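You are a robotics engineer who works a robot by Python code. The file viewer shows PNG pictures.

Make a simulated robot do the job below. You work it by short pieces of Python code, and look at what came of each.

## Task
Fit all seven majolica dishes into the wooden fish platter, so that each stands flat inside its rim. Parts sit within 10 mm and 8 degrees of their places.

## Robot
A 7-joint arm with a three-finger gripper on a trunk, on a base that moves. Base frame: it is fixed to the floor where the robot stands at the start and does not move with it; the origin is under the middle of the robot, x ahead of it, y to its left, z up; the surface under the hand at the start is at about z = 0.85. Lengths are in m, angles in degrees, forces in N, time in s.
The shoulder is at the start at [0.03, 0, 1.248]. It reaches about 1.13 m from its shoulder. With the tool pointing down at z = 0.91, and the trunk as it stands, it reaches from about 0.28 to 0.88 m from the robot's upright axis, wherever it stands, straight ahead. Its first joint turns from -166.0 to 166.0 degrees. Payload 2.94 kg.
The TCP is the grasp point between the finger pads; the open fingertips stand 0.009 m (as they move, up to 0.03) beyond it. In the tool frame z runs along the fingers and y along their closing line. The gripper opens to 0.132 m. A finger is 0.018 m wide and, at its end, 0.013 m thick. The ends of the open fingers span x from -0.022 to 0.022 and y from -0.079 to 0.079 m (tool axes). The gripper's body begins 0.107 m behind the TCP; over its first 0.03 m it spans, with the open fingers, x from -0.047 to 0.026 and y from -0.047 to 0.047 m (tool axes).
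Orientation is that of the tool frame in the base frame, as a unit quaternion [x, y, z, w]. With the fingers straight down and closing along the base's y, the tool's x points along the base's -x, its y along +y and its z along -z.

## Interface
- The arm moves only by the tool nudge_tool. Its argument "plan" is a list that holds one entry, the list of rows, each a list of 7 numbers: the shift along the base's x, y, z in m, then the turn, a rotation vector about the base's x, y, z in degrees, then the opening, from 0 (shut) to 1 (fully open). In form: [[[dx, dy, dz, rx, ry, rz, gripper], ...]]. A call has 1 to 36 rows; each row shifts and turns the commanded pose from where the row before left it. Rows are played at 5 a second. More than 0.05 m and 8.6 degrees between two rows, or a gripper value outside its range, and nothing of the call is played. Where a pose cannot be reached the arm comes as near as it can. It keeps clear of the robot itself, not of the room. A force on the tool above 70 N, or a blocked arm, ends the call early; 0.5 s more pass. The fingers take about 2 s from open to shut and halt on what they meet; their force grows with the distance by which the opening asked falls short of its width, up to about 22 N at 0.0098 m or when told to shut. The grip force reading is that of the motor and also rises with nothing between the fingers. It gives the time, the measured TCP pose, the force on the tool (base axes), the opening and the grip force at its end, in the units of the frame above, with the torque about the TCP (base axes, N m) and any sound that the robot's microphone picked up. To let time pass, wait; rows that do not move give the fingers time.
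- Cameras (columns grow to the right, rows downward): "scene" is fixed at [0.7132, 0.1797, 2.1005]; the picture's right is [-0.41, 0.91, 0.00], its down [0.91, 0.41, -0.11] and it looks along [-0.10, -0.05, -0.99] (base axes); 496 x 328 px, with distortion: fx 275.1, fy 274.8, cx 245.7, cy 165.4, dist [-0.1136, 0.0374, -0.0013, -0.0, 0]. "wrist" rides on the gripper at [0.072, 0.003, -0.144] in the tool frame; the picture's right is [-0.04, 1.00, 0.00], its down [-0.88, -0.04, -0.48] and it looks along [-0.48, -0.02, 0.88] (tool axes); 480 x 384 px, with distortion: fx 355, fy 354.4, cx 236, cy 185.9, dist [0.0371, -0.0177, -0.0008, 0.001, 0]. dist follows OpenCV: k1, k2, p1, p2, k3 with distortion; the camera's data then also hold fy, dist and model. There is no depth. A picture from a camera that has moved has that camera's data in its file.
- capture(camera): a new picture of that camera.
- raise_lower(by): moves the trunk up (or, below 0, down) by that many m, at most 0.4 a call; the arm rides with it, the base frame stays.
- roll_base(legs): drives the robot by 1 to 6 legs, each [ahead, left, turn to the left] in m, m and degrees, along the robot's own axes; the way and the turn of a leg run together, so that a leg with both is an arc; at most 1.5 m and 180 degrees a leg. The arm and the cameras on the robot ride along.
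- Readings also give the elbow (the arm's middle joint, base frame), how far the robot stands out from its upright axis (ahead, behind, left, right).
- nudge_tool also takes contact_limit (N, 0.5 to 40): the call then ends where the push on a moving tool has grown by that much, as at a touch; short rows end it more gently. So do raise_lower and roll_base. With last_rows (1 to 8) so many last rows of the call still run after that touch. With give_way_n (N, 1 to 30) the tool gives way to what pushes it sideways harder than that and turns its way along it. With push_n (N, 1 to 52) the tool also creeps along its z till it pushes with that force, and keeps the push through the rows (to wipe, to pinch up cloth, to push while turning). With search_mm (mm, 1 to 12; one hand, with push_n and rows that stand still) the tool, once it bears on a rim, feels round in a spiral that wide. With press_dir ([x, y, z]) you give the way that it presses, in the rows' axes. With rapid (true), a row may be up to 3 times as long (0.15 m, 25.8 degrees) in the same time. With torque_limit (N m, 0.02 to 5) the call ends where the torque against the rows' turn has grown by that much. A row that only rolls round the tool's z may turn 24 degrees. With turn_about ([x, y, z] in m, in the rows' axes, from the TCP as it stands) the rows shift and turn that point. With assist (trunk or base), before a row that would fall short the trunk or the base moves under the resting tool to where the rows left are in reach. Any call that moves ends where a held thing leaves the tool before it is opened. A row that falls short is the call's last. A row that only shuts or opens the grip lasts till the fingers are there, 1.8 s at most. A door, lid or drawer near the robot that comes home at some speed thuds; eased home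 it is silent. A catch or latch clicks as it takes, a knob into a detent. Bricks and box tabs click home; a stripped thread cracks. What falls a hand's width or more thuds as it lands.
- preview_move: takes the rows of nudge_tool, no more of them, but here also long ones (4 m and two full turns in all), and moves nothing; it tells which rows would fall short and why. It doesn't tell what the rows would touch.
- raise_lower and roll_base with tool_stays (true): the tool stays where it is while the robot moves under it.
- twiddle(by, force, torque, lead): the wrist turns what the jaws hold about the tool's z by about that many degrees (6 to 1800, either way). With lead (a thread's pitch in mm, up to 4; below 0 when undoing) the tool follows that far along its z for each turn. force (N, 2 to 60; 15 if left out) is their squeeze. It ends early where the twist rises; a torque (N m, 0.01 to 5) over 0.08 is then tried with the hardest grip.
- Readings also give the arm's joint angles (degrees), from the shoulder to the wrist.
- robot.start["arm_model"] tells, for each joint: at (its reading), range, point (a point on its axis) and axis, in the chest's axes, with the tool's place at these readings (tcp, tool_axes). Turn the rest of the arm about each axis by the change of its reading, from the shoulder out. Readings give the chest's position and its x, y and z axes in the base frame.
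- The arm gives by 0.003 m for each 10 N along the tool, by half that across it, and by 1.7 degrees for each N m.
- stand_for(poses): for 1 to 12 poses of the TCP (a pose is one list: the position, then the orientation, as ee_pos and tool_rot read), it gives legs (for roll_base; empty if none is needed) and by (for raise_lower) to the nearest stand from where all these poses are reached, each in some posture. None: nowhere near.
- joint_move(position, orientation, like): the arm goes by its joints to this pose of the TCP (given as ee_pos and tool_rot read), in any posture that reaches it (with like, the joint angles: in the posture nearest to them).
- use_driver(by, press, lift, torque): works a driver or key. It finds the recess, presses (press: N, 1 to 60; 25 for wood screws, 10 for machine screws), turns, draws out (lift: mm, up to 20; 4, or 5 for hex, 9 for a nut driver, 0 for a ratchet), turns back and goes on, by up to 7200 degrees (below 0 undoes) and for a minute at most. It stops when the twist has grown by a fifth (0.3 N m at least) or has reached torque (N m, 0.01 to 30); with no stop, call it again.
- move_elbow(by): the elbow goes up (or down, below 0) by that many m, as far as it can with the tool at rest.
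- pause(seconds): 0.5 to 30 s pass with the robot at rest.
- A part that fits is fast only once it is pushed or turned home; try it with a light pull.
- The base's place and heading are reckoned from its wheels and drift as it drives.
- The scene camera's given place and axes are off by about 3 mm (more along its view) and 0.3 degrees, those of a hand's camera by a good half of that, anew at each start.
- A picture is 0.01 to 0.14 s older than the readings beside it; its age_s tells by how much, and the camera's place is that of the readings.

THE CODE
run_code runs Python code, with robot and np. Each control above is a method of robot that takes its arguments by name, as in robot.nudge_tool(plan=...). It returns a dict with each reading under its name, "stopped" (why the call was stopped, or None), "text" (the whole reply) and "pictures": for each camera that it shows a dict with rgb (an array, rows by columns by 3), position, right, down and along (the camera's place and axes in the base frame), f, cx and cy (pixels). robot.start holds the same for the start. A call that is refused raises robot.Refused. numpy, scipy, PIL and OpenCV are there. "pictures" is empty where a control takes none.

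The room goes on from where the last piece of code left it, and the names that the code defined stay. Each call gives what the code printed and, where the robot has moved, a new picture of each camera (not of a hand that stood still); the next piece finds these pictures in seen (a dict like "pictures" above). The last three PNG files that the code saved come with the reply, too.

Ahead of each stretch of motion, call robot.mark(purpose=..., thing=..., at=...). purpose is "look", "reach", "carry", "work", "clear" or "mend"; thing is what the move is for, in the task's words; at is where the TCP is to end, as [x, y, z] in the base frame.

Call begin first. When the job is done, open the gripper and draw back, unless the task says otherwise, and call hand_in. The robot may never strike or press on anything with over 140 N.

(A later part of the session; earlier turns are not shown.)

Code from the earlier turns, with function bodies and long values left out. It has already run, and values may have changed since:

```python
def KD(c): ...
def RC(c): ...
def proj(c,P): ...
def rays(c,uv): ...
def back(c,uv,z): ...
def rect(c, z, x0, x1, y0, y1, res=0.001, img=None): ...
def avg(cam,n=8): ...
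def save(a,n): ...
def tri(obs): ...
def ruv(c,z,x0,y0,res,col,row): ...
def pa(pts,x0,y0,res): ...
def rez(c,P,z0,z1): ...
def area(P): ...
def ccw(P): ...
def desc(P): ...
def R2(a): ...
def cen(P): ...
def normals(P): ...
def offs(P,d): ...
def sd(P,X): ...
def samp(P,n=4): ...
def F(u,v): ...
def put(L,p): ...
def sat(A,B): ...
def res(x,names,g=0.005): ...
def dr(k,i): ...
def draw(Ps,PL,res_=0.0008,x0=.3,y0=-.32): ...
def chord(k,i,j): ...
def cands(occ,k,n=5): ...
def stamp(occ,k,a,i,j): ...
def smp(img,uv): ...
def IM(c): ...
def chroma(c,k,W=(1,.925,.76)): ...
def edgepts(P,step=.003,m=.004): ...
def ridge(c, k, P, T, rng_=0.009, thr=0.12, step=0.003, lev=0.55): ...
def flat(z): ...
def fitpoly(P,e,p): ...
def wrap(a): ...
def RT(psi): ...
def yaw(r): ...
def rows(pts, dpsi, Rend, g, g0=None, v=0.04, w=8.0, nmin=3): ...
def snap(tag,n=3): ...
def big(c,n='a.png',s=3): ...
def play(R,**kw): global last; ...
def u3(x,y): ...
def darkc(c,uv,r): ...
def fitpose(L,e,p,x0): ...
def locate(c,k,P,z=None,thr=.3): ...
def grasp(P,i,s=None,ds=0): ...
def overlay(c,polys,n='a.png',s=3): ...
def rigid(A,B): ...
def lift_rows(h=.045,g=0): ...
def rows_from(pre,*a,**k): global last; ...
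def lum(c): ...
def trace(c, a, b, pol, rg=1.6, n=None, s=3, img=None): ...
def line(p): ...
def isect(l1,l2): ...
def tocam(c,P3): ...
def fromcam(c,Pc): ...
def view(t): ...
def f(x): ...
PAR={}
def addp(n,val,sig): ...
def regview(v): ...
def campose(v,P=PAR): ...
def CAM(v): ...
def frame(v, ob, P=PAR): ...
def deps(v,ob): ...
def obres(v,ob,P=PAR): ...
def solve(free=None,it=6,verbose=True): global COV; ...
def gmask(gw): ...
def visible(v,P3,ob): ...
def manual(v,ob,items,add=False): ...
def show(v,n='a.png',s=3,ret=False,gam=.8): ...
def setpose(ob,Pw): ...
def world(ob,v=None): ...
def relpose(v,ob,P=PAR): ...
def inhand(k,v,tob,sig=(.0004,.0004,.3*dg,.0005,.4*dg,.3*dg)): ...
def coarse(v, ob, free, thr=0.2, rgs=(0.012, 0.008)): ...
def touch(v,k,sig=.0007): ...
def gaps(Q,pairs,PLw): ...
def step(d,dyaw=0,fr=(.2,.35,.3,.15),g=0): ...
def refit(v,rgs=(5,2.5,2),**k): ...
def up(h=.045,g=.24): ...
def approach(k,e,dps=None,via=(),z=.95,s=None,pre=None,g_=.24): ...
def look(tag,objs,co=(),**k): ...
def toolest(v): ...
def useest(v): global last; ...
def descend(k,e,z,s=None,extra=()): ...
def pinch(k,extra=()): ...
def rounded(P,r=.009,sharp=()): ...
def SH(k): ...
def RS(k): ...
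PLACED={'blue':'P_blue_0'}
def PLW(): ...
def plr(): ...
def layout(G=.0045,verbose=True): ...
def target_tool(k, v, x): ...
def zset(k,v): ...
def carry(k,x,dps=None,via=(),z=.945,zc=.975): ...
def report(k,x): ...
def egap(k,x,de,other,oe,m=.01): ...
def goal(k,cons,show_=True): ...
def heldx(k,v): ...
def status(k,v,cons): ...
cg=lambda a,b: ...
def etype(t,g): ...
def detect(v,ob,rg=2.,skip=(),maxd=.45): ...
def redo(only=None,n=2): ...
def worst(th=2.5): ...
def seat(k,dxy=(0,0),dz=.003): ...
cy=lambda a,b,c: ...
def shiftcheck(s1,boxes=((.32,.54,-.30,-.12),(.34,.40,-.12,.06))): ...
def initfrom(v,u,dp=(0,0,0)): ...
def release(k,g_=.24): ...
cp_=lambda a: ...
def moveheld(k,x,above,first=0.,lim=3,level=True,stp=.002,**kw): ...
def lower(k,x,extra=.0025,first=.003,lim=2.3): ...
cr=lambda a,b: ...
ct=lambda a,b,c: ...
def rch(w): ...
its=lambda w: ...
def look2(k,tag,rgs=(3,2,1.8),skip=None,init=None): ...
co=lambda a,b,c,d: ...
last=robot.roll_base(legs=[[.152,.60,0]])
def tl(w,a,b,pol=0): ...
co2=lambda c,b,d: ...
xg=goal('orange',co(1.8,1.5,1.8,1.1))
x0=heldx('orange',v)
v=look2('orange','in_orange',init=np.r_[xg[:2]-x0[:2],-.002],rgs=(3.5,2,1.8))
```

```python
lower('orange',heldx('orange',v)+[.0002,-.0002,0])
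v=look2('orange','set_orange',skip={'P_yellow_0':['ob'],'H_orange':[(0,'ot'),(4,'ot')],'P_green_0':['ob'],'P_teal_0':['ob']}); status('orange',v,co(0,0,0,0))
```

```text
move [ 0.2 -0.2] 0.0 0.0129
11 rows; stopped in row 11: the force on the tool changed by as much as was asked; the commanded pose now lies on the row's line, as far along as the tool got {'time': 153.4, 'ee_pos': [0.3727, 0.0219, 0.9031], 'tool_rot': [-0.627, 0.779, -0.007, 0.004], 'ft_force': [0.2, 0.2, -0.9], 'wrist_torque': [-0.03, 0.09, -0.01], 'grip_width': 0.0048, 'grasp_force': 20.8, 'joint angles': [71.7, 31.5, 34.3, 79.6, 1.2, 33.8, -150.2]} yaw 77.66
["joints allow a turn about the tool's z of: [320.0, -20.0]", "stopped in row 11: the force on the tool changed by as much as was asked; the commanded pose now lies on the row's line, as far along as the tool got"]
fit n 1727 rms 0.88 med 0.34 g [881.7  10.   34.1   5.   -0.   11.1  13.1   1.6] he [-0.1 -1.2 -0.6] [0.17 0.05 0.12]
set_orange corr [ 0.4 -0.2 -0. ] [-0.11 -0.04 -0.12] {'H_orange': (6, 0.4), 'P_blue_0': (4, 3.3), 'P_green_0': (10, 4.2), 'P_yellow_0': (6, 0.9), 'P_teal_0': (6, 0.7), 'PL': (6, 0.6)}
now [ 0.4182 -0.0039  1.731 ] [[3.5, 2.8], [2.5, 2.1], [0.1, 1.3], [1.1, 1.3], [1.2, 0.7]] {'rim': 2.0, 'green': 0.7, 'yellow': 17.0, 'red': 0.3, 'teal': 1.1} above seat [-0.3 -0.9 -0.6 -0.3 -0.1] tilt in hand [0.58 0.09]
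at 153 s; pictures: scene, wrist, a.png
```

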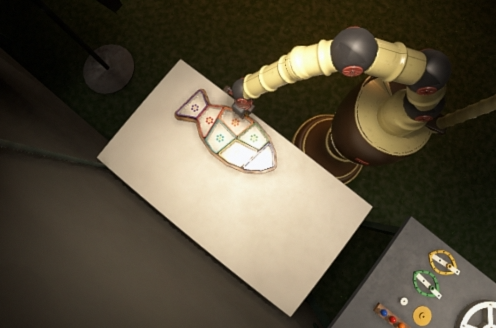

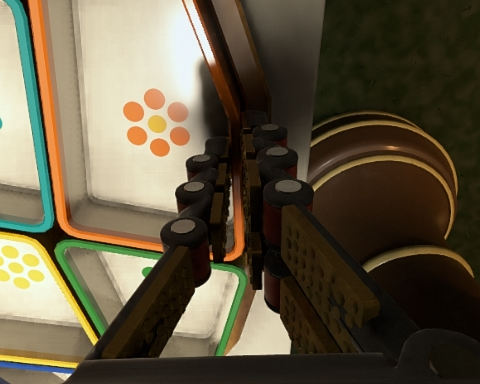

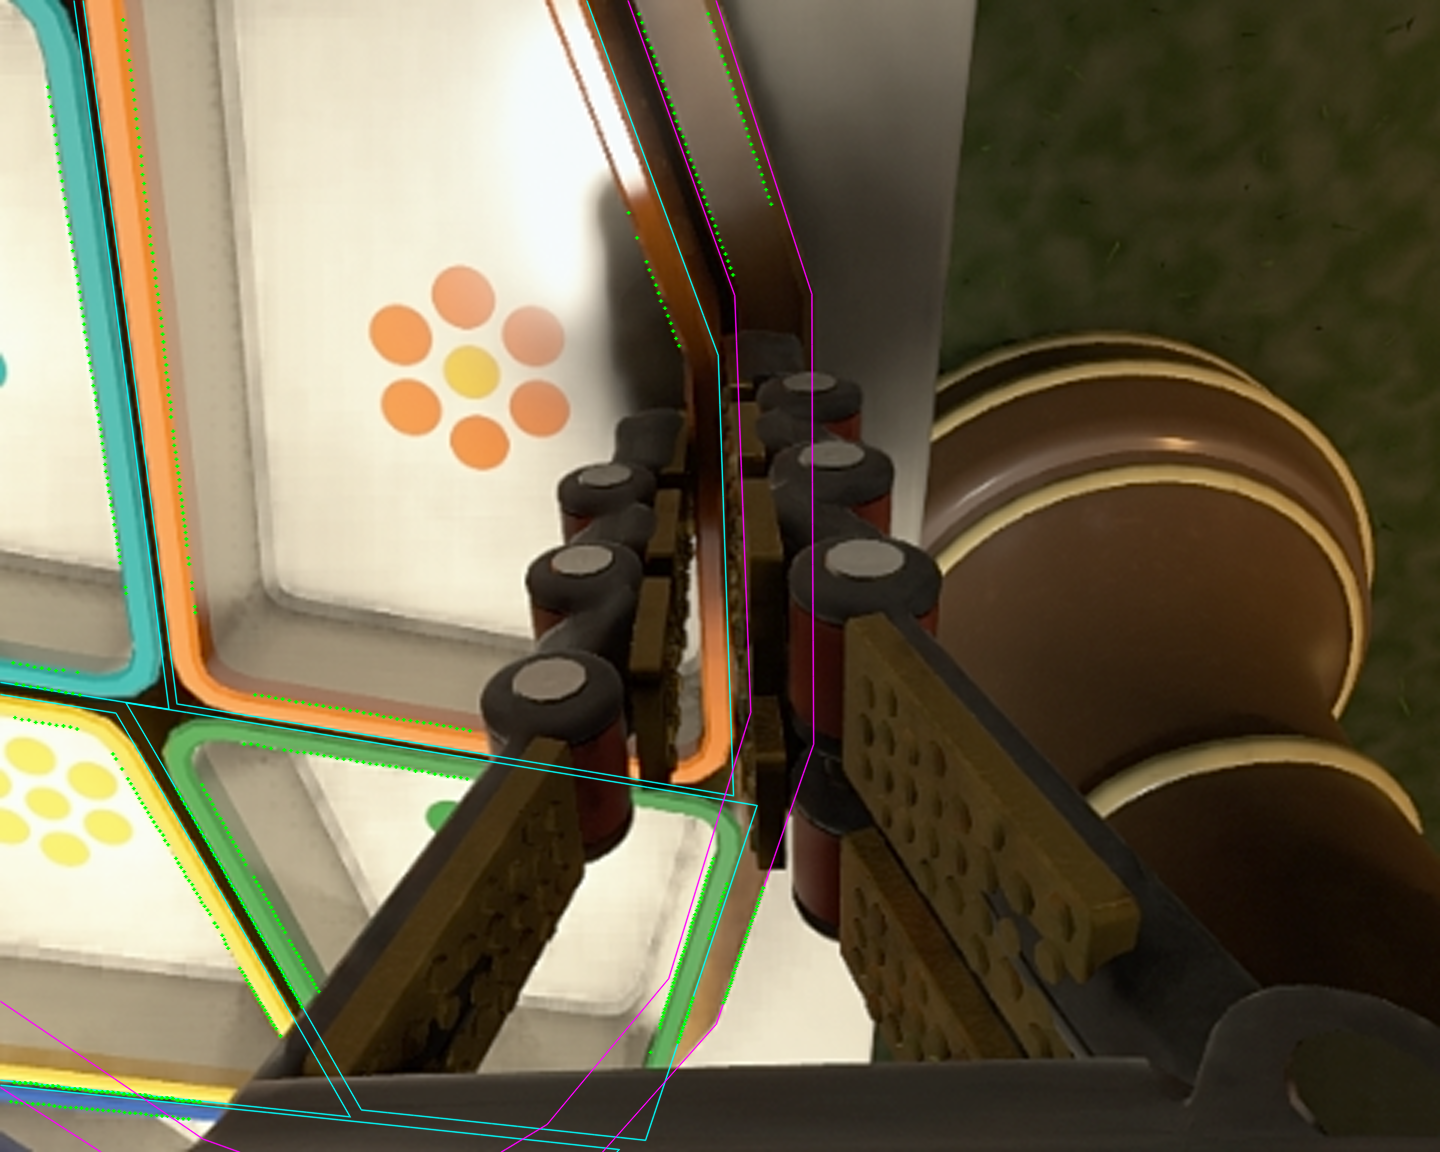

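```python
touch(v,'orange')
v=release('orange')
p=np.array(last['ee_pos']); robot.mark(purpose='clear',thing='orange majolica dish',at=[.38,-.12,1.15])
pre=up(.05); R=rows_from(pre,[[p[0],p[1]-.015,1.01],[.38,-.12,1.15]],0,RT(yaw(last)),1.,g0=.24,v=.035)
print(robot.preview_move(plan=[R])['text']); play(R)
v=snap('final',2); v=snap('final'); big(v)
s1=avg('scene',5); save(rect(s1,.888,.28,.68,-.32,.3,.0004),'b.png')
for k,ob in PLACED.items(): print(k,report(k,PAR[ob]))
```

```text
1 rows; None {'time': 154.3, 'ee_pos': [0.3734, 0.0217, 0.9035], 'tool_rot': [-0.627, 0.779, -0.007, 0.004], 'ft_force': [0.4, 0.7, -0.2], 'wrist_torque': [0.01, 0.02, 0.0], 'grip_width': 0.0319, 'grasp_force': 0.1, 'joint angles': [71.8, 31.5, 34.3, 79.7, 1.2, 33.9, -150.2]} yaw 77.66
['mean force: [0.03, 0.02, 0.0]', "joints allow a turn about the tool's z of: [320.0, -20.0]"]
fit n 1778 rms 0.89 med 0.34 g [881.7  10.   34.2   5.    0.   11.   13.1   1.6] he [-0.1 -1.2 -0.6] [0.15 0.04 0.11]
rel_orange corr [ 0.1  0.4 -0. ] [-0.1  -0.08 -0.15] {'P_blue_0': (4, 3.2), 'P_green_0': (12, 4.0), 'P_yellow_0': (6, 0.8), 'P_teal_0': (6, 0.9), 'P_orange_0': (12, 3.2), 'PL': (10, 1.1)}
orange [ 0.4177 -0.0036  1.736 ] {'rim': 2.0, 'green': 1.0, 'yellow': 17.5, 'red': 0.5, 'teal': 1.4}
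every row is in reach
14 rows; None {'time': 157.7, 'ee_pos': [0.3803, -0.1197, 1.1507], 'tool_rot': [-0.625, 0.78, -0.001, -0.001], 'ft_force': [-0.4, -0.4, -0.3], 'wrist_torque': [-0.02, 0.0, 0.01], 'grip_width': 0.132, 'grasp_force': 0.1, 'joint angles': [74.4, 38.1, 14.8, 57.1, 0.0, 69.6, -151.8]} yaw 77.41
["joints allow a turn about the tool's z of: [320.0, -20.0]"]
blue {'rim': -0.0, 'green': 4.4, 'yellow': 1.5}
green {'rim': -0.8, 'blue': 4.4, 'yellow': 2.8, 'teal': 9.3, 'orange': 1.0}
yellow {'rim': 1.2, 'blue': 1.5, 'green': 2.8, 'teal': 2.5, 'orange': 17.5}
purple {'rim': 0.9, 'red': 0.3}
red {'rim': -2.0, 'purple': 0.3, 'teal': 3.2, 'orange': 0.5}
teal {'rim': -0.1, 'green': 9.3, 'yellow': 2.5, 'red': 3.2, 'orange': 1.4}
orange {'rim': 2.0, 'green': 1.0, 'yellow': 17.5, 'red': 0.5, 'teal': 1.4}
at 158 s; pictures: scene, wrist, a.png, b.png
```

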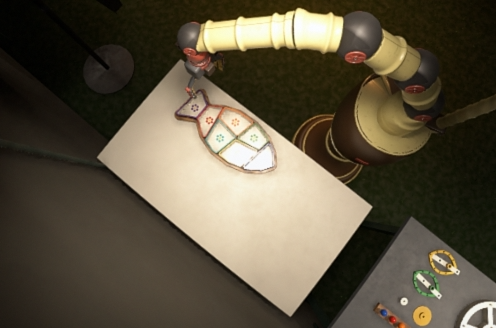

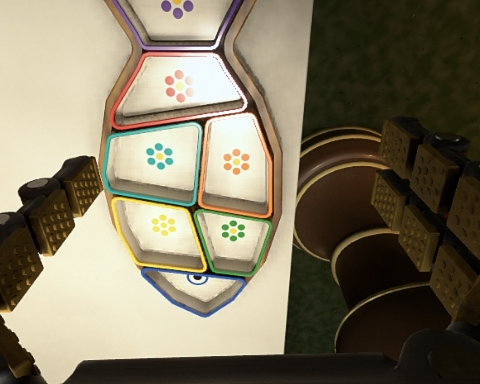

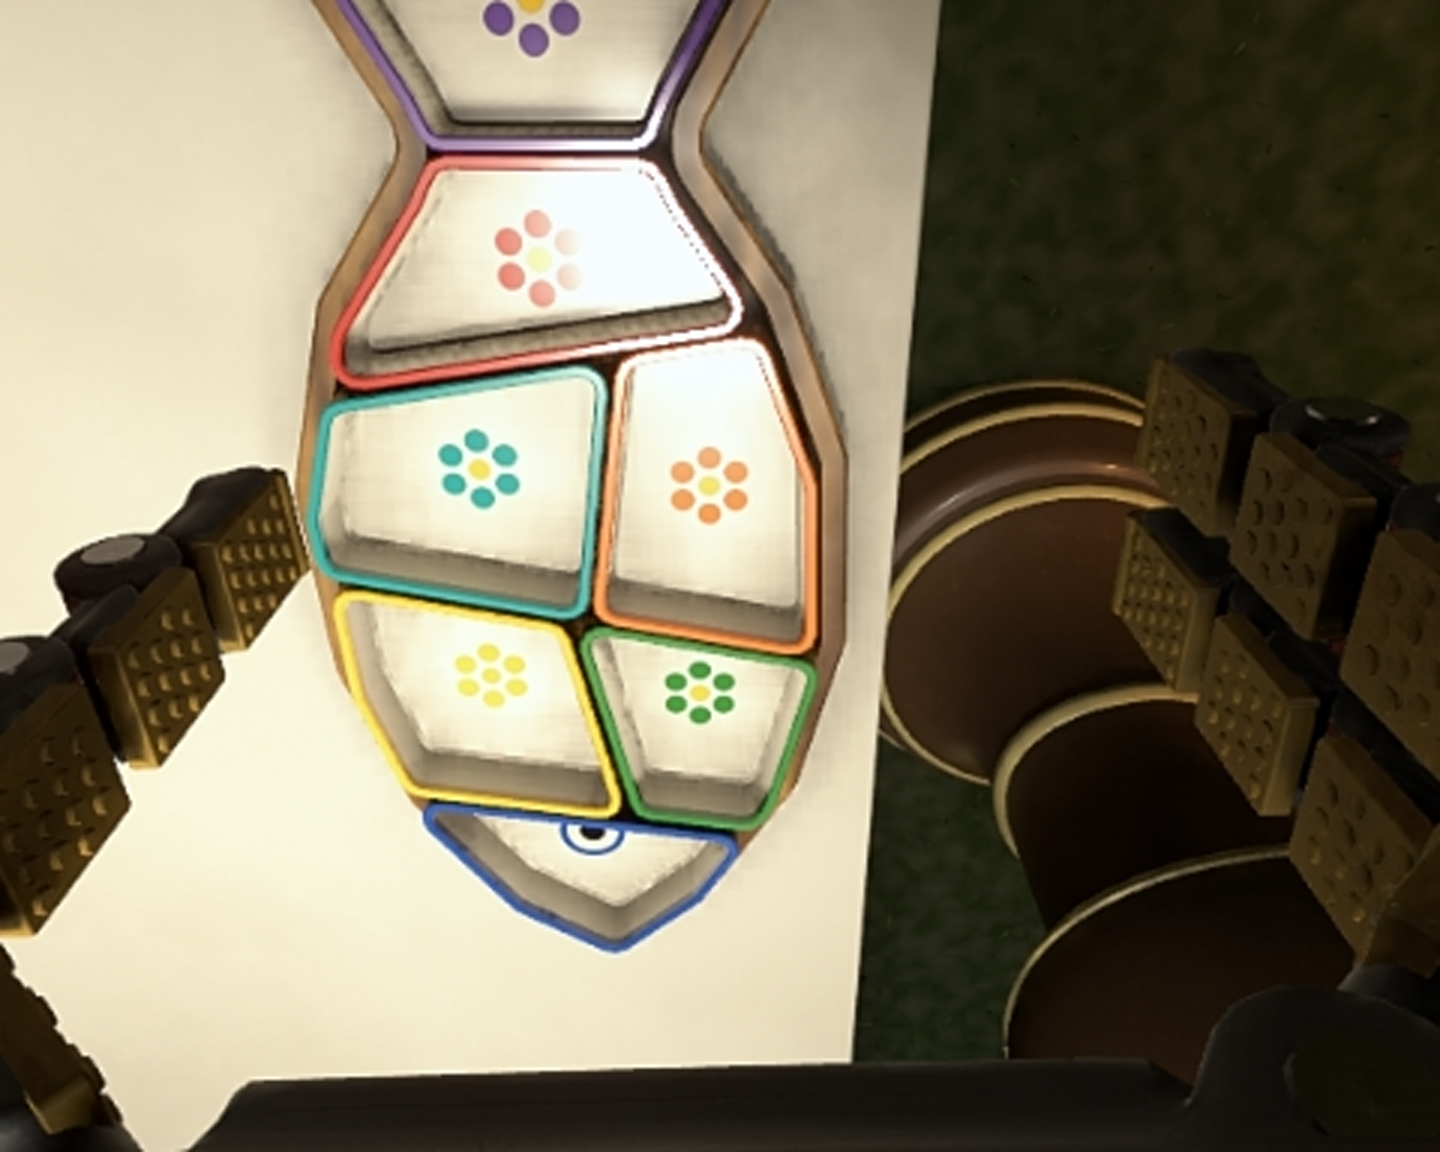

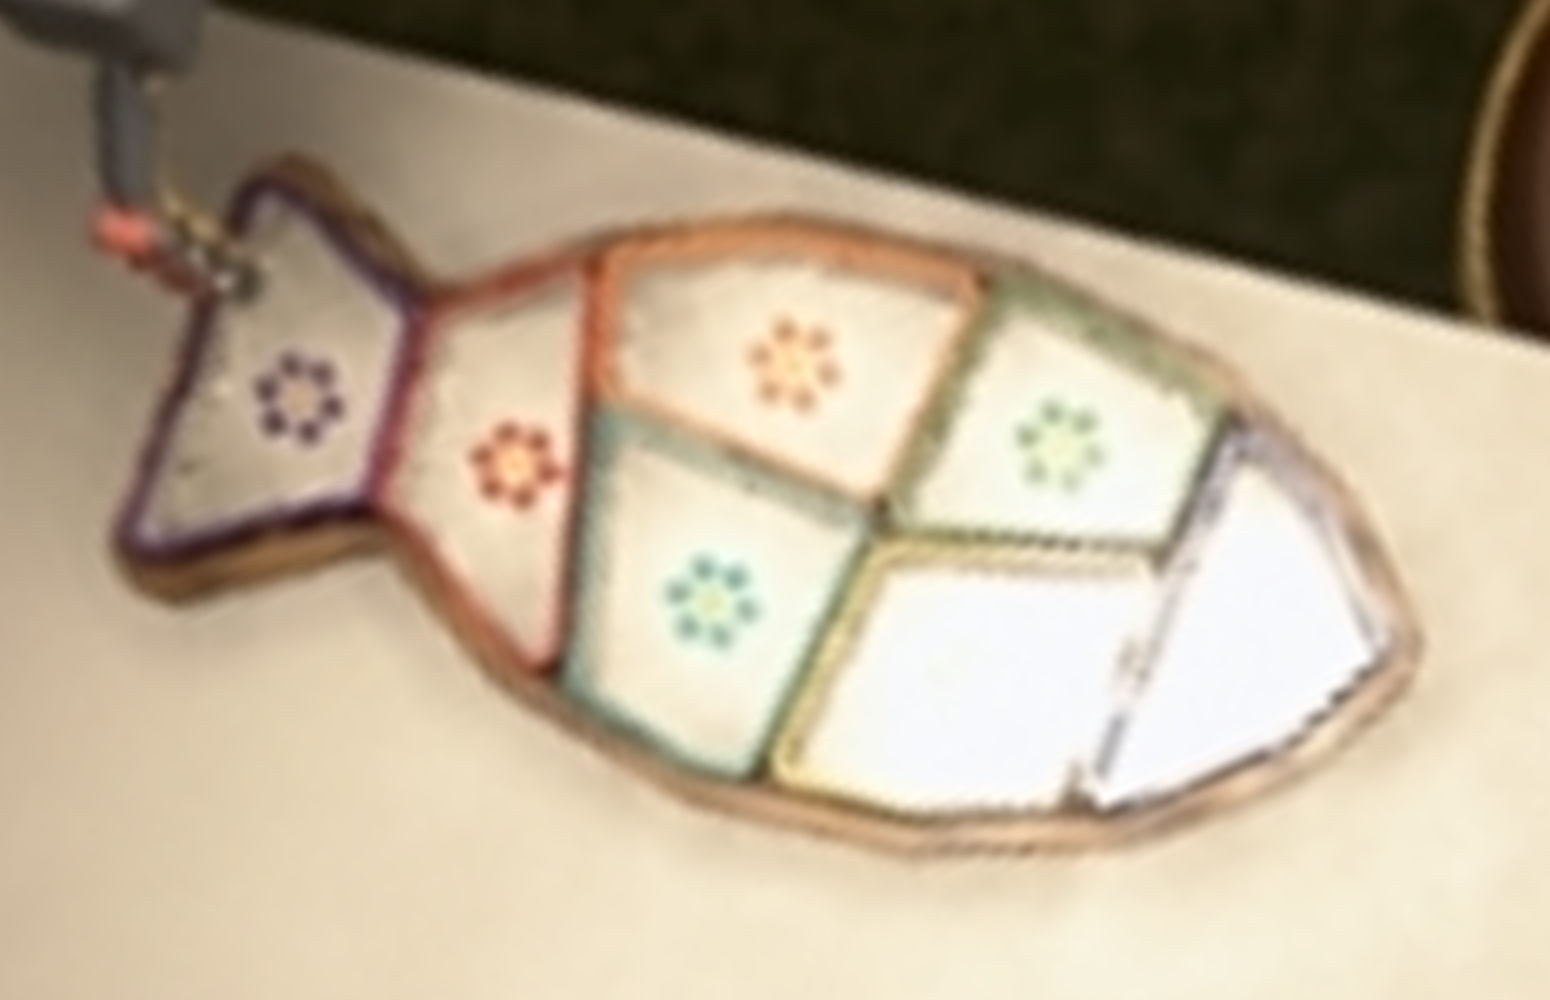

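Request:
hand_in()

```text
Handed in.
```

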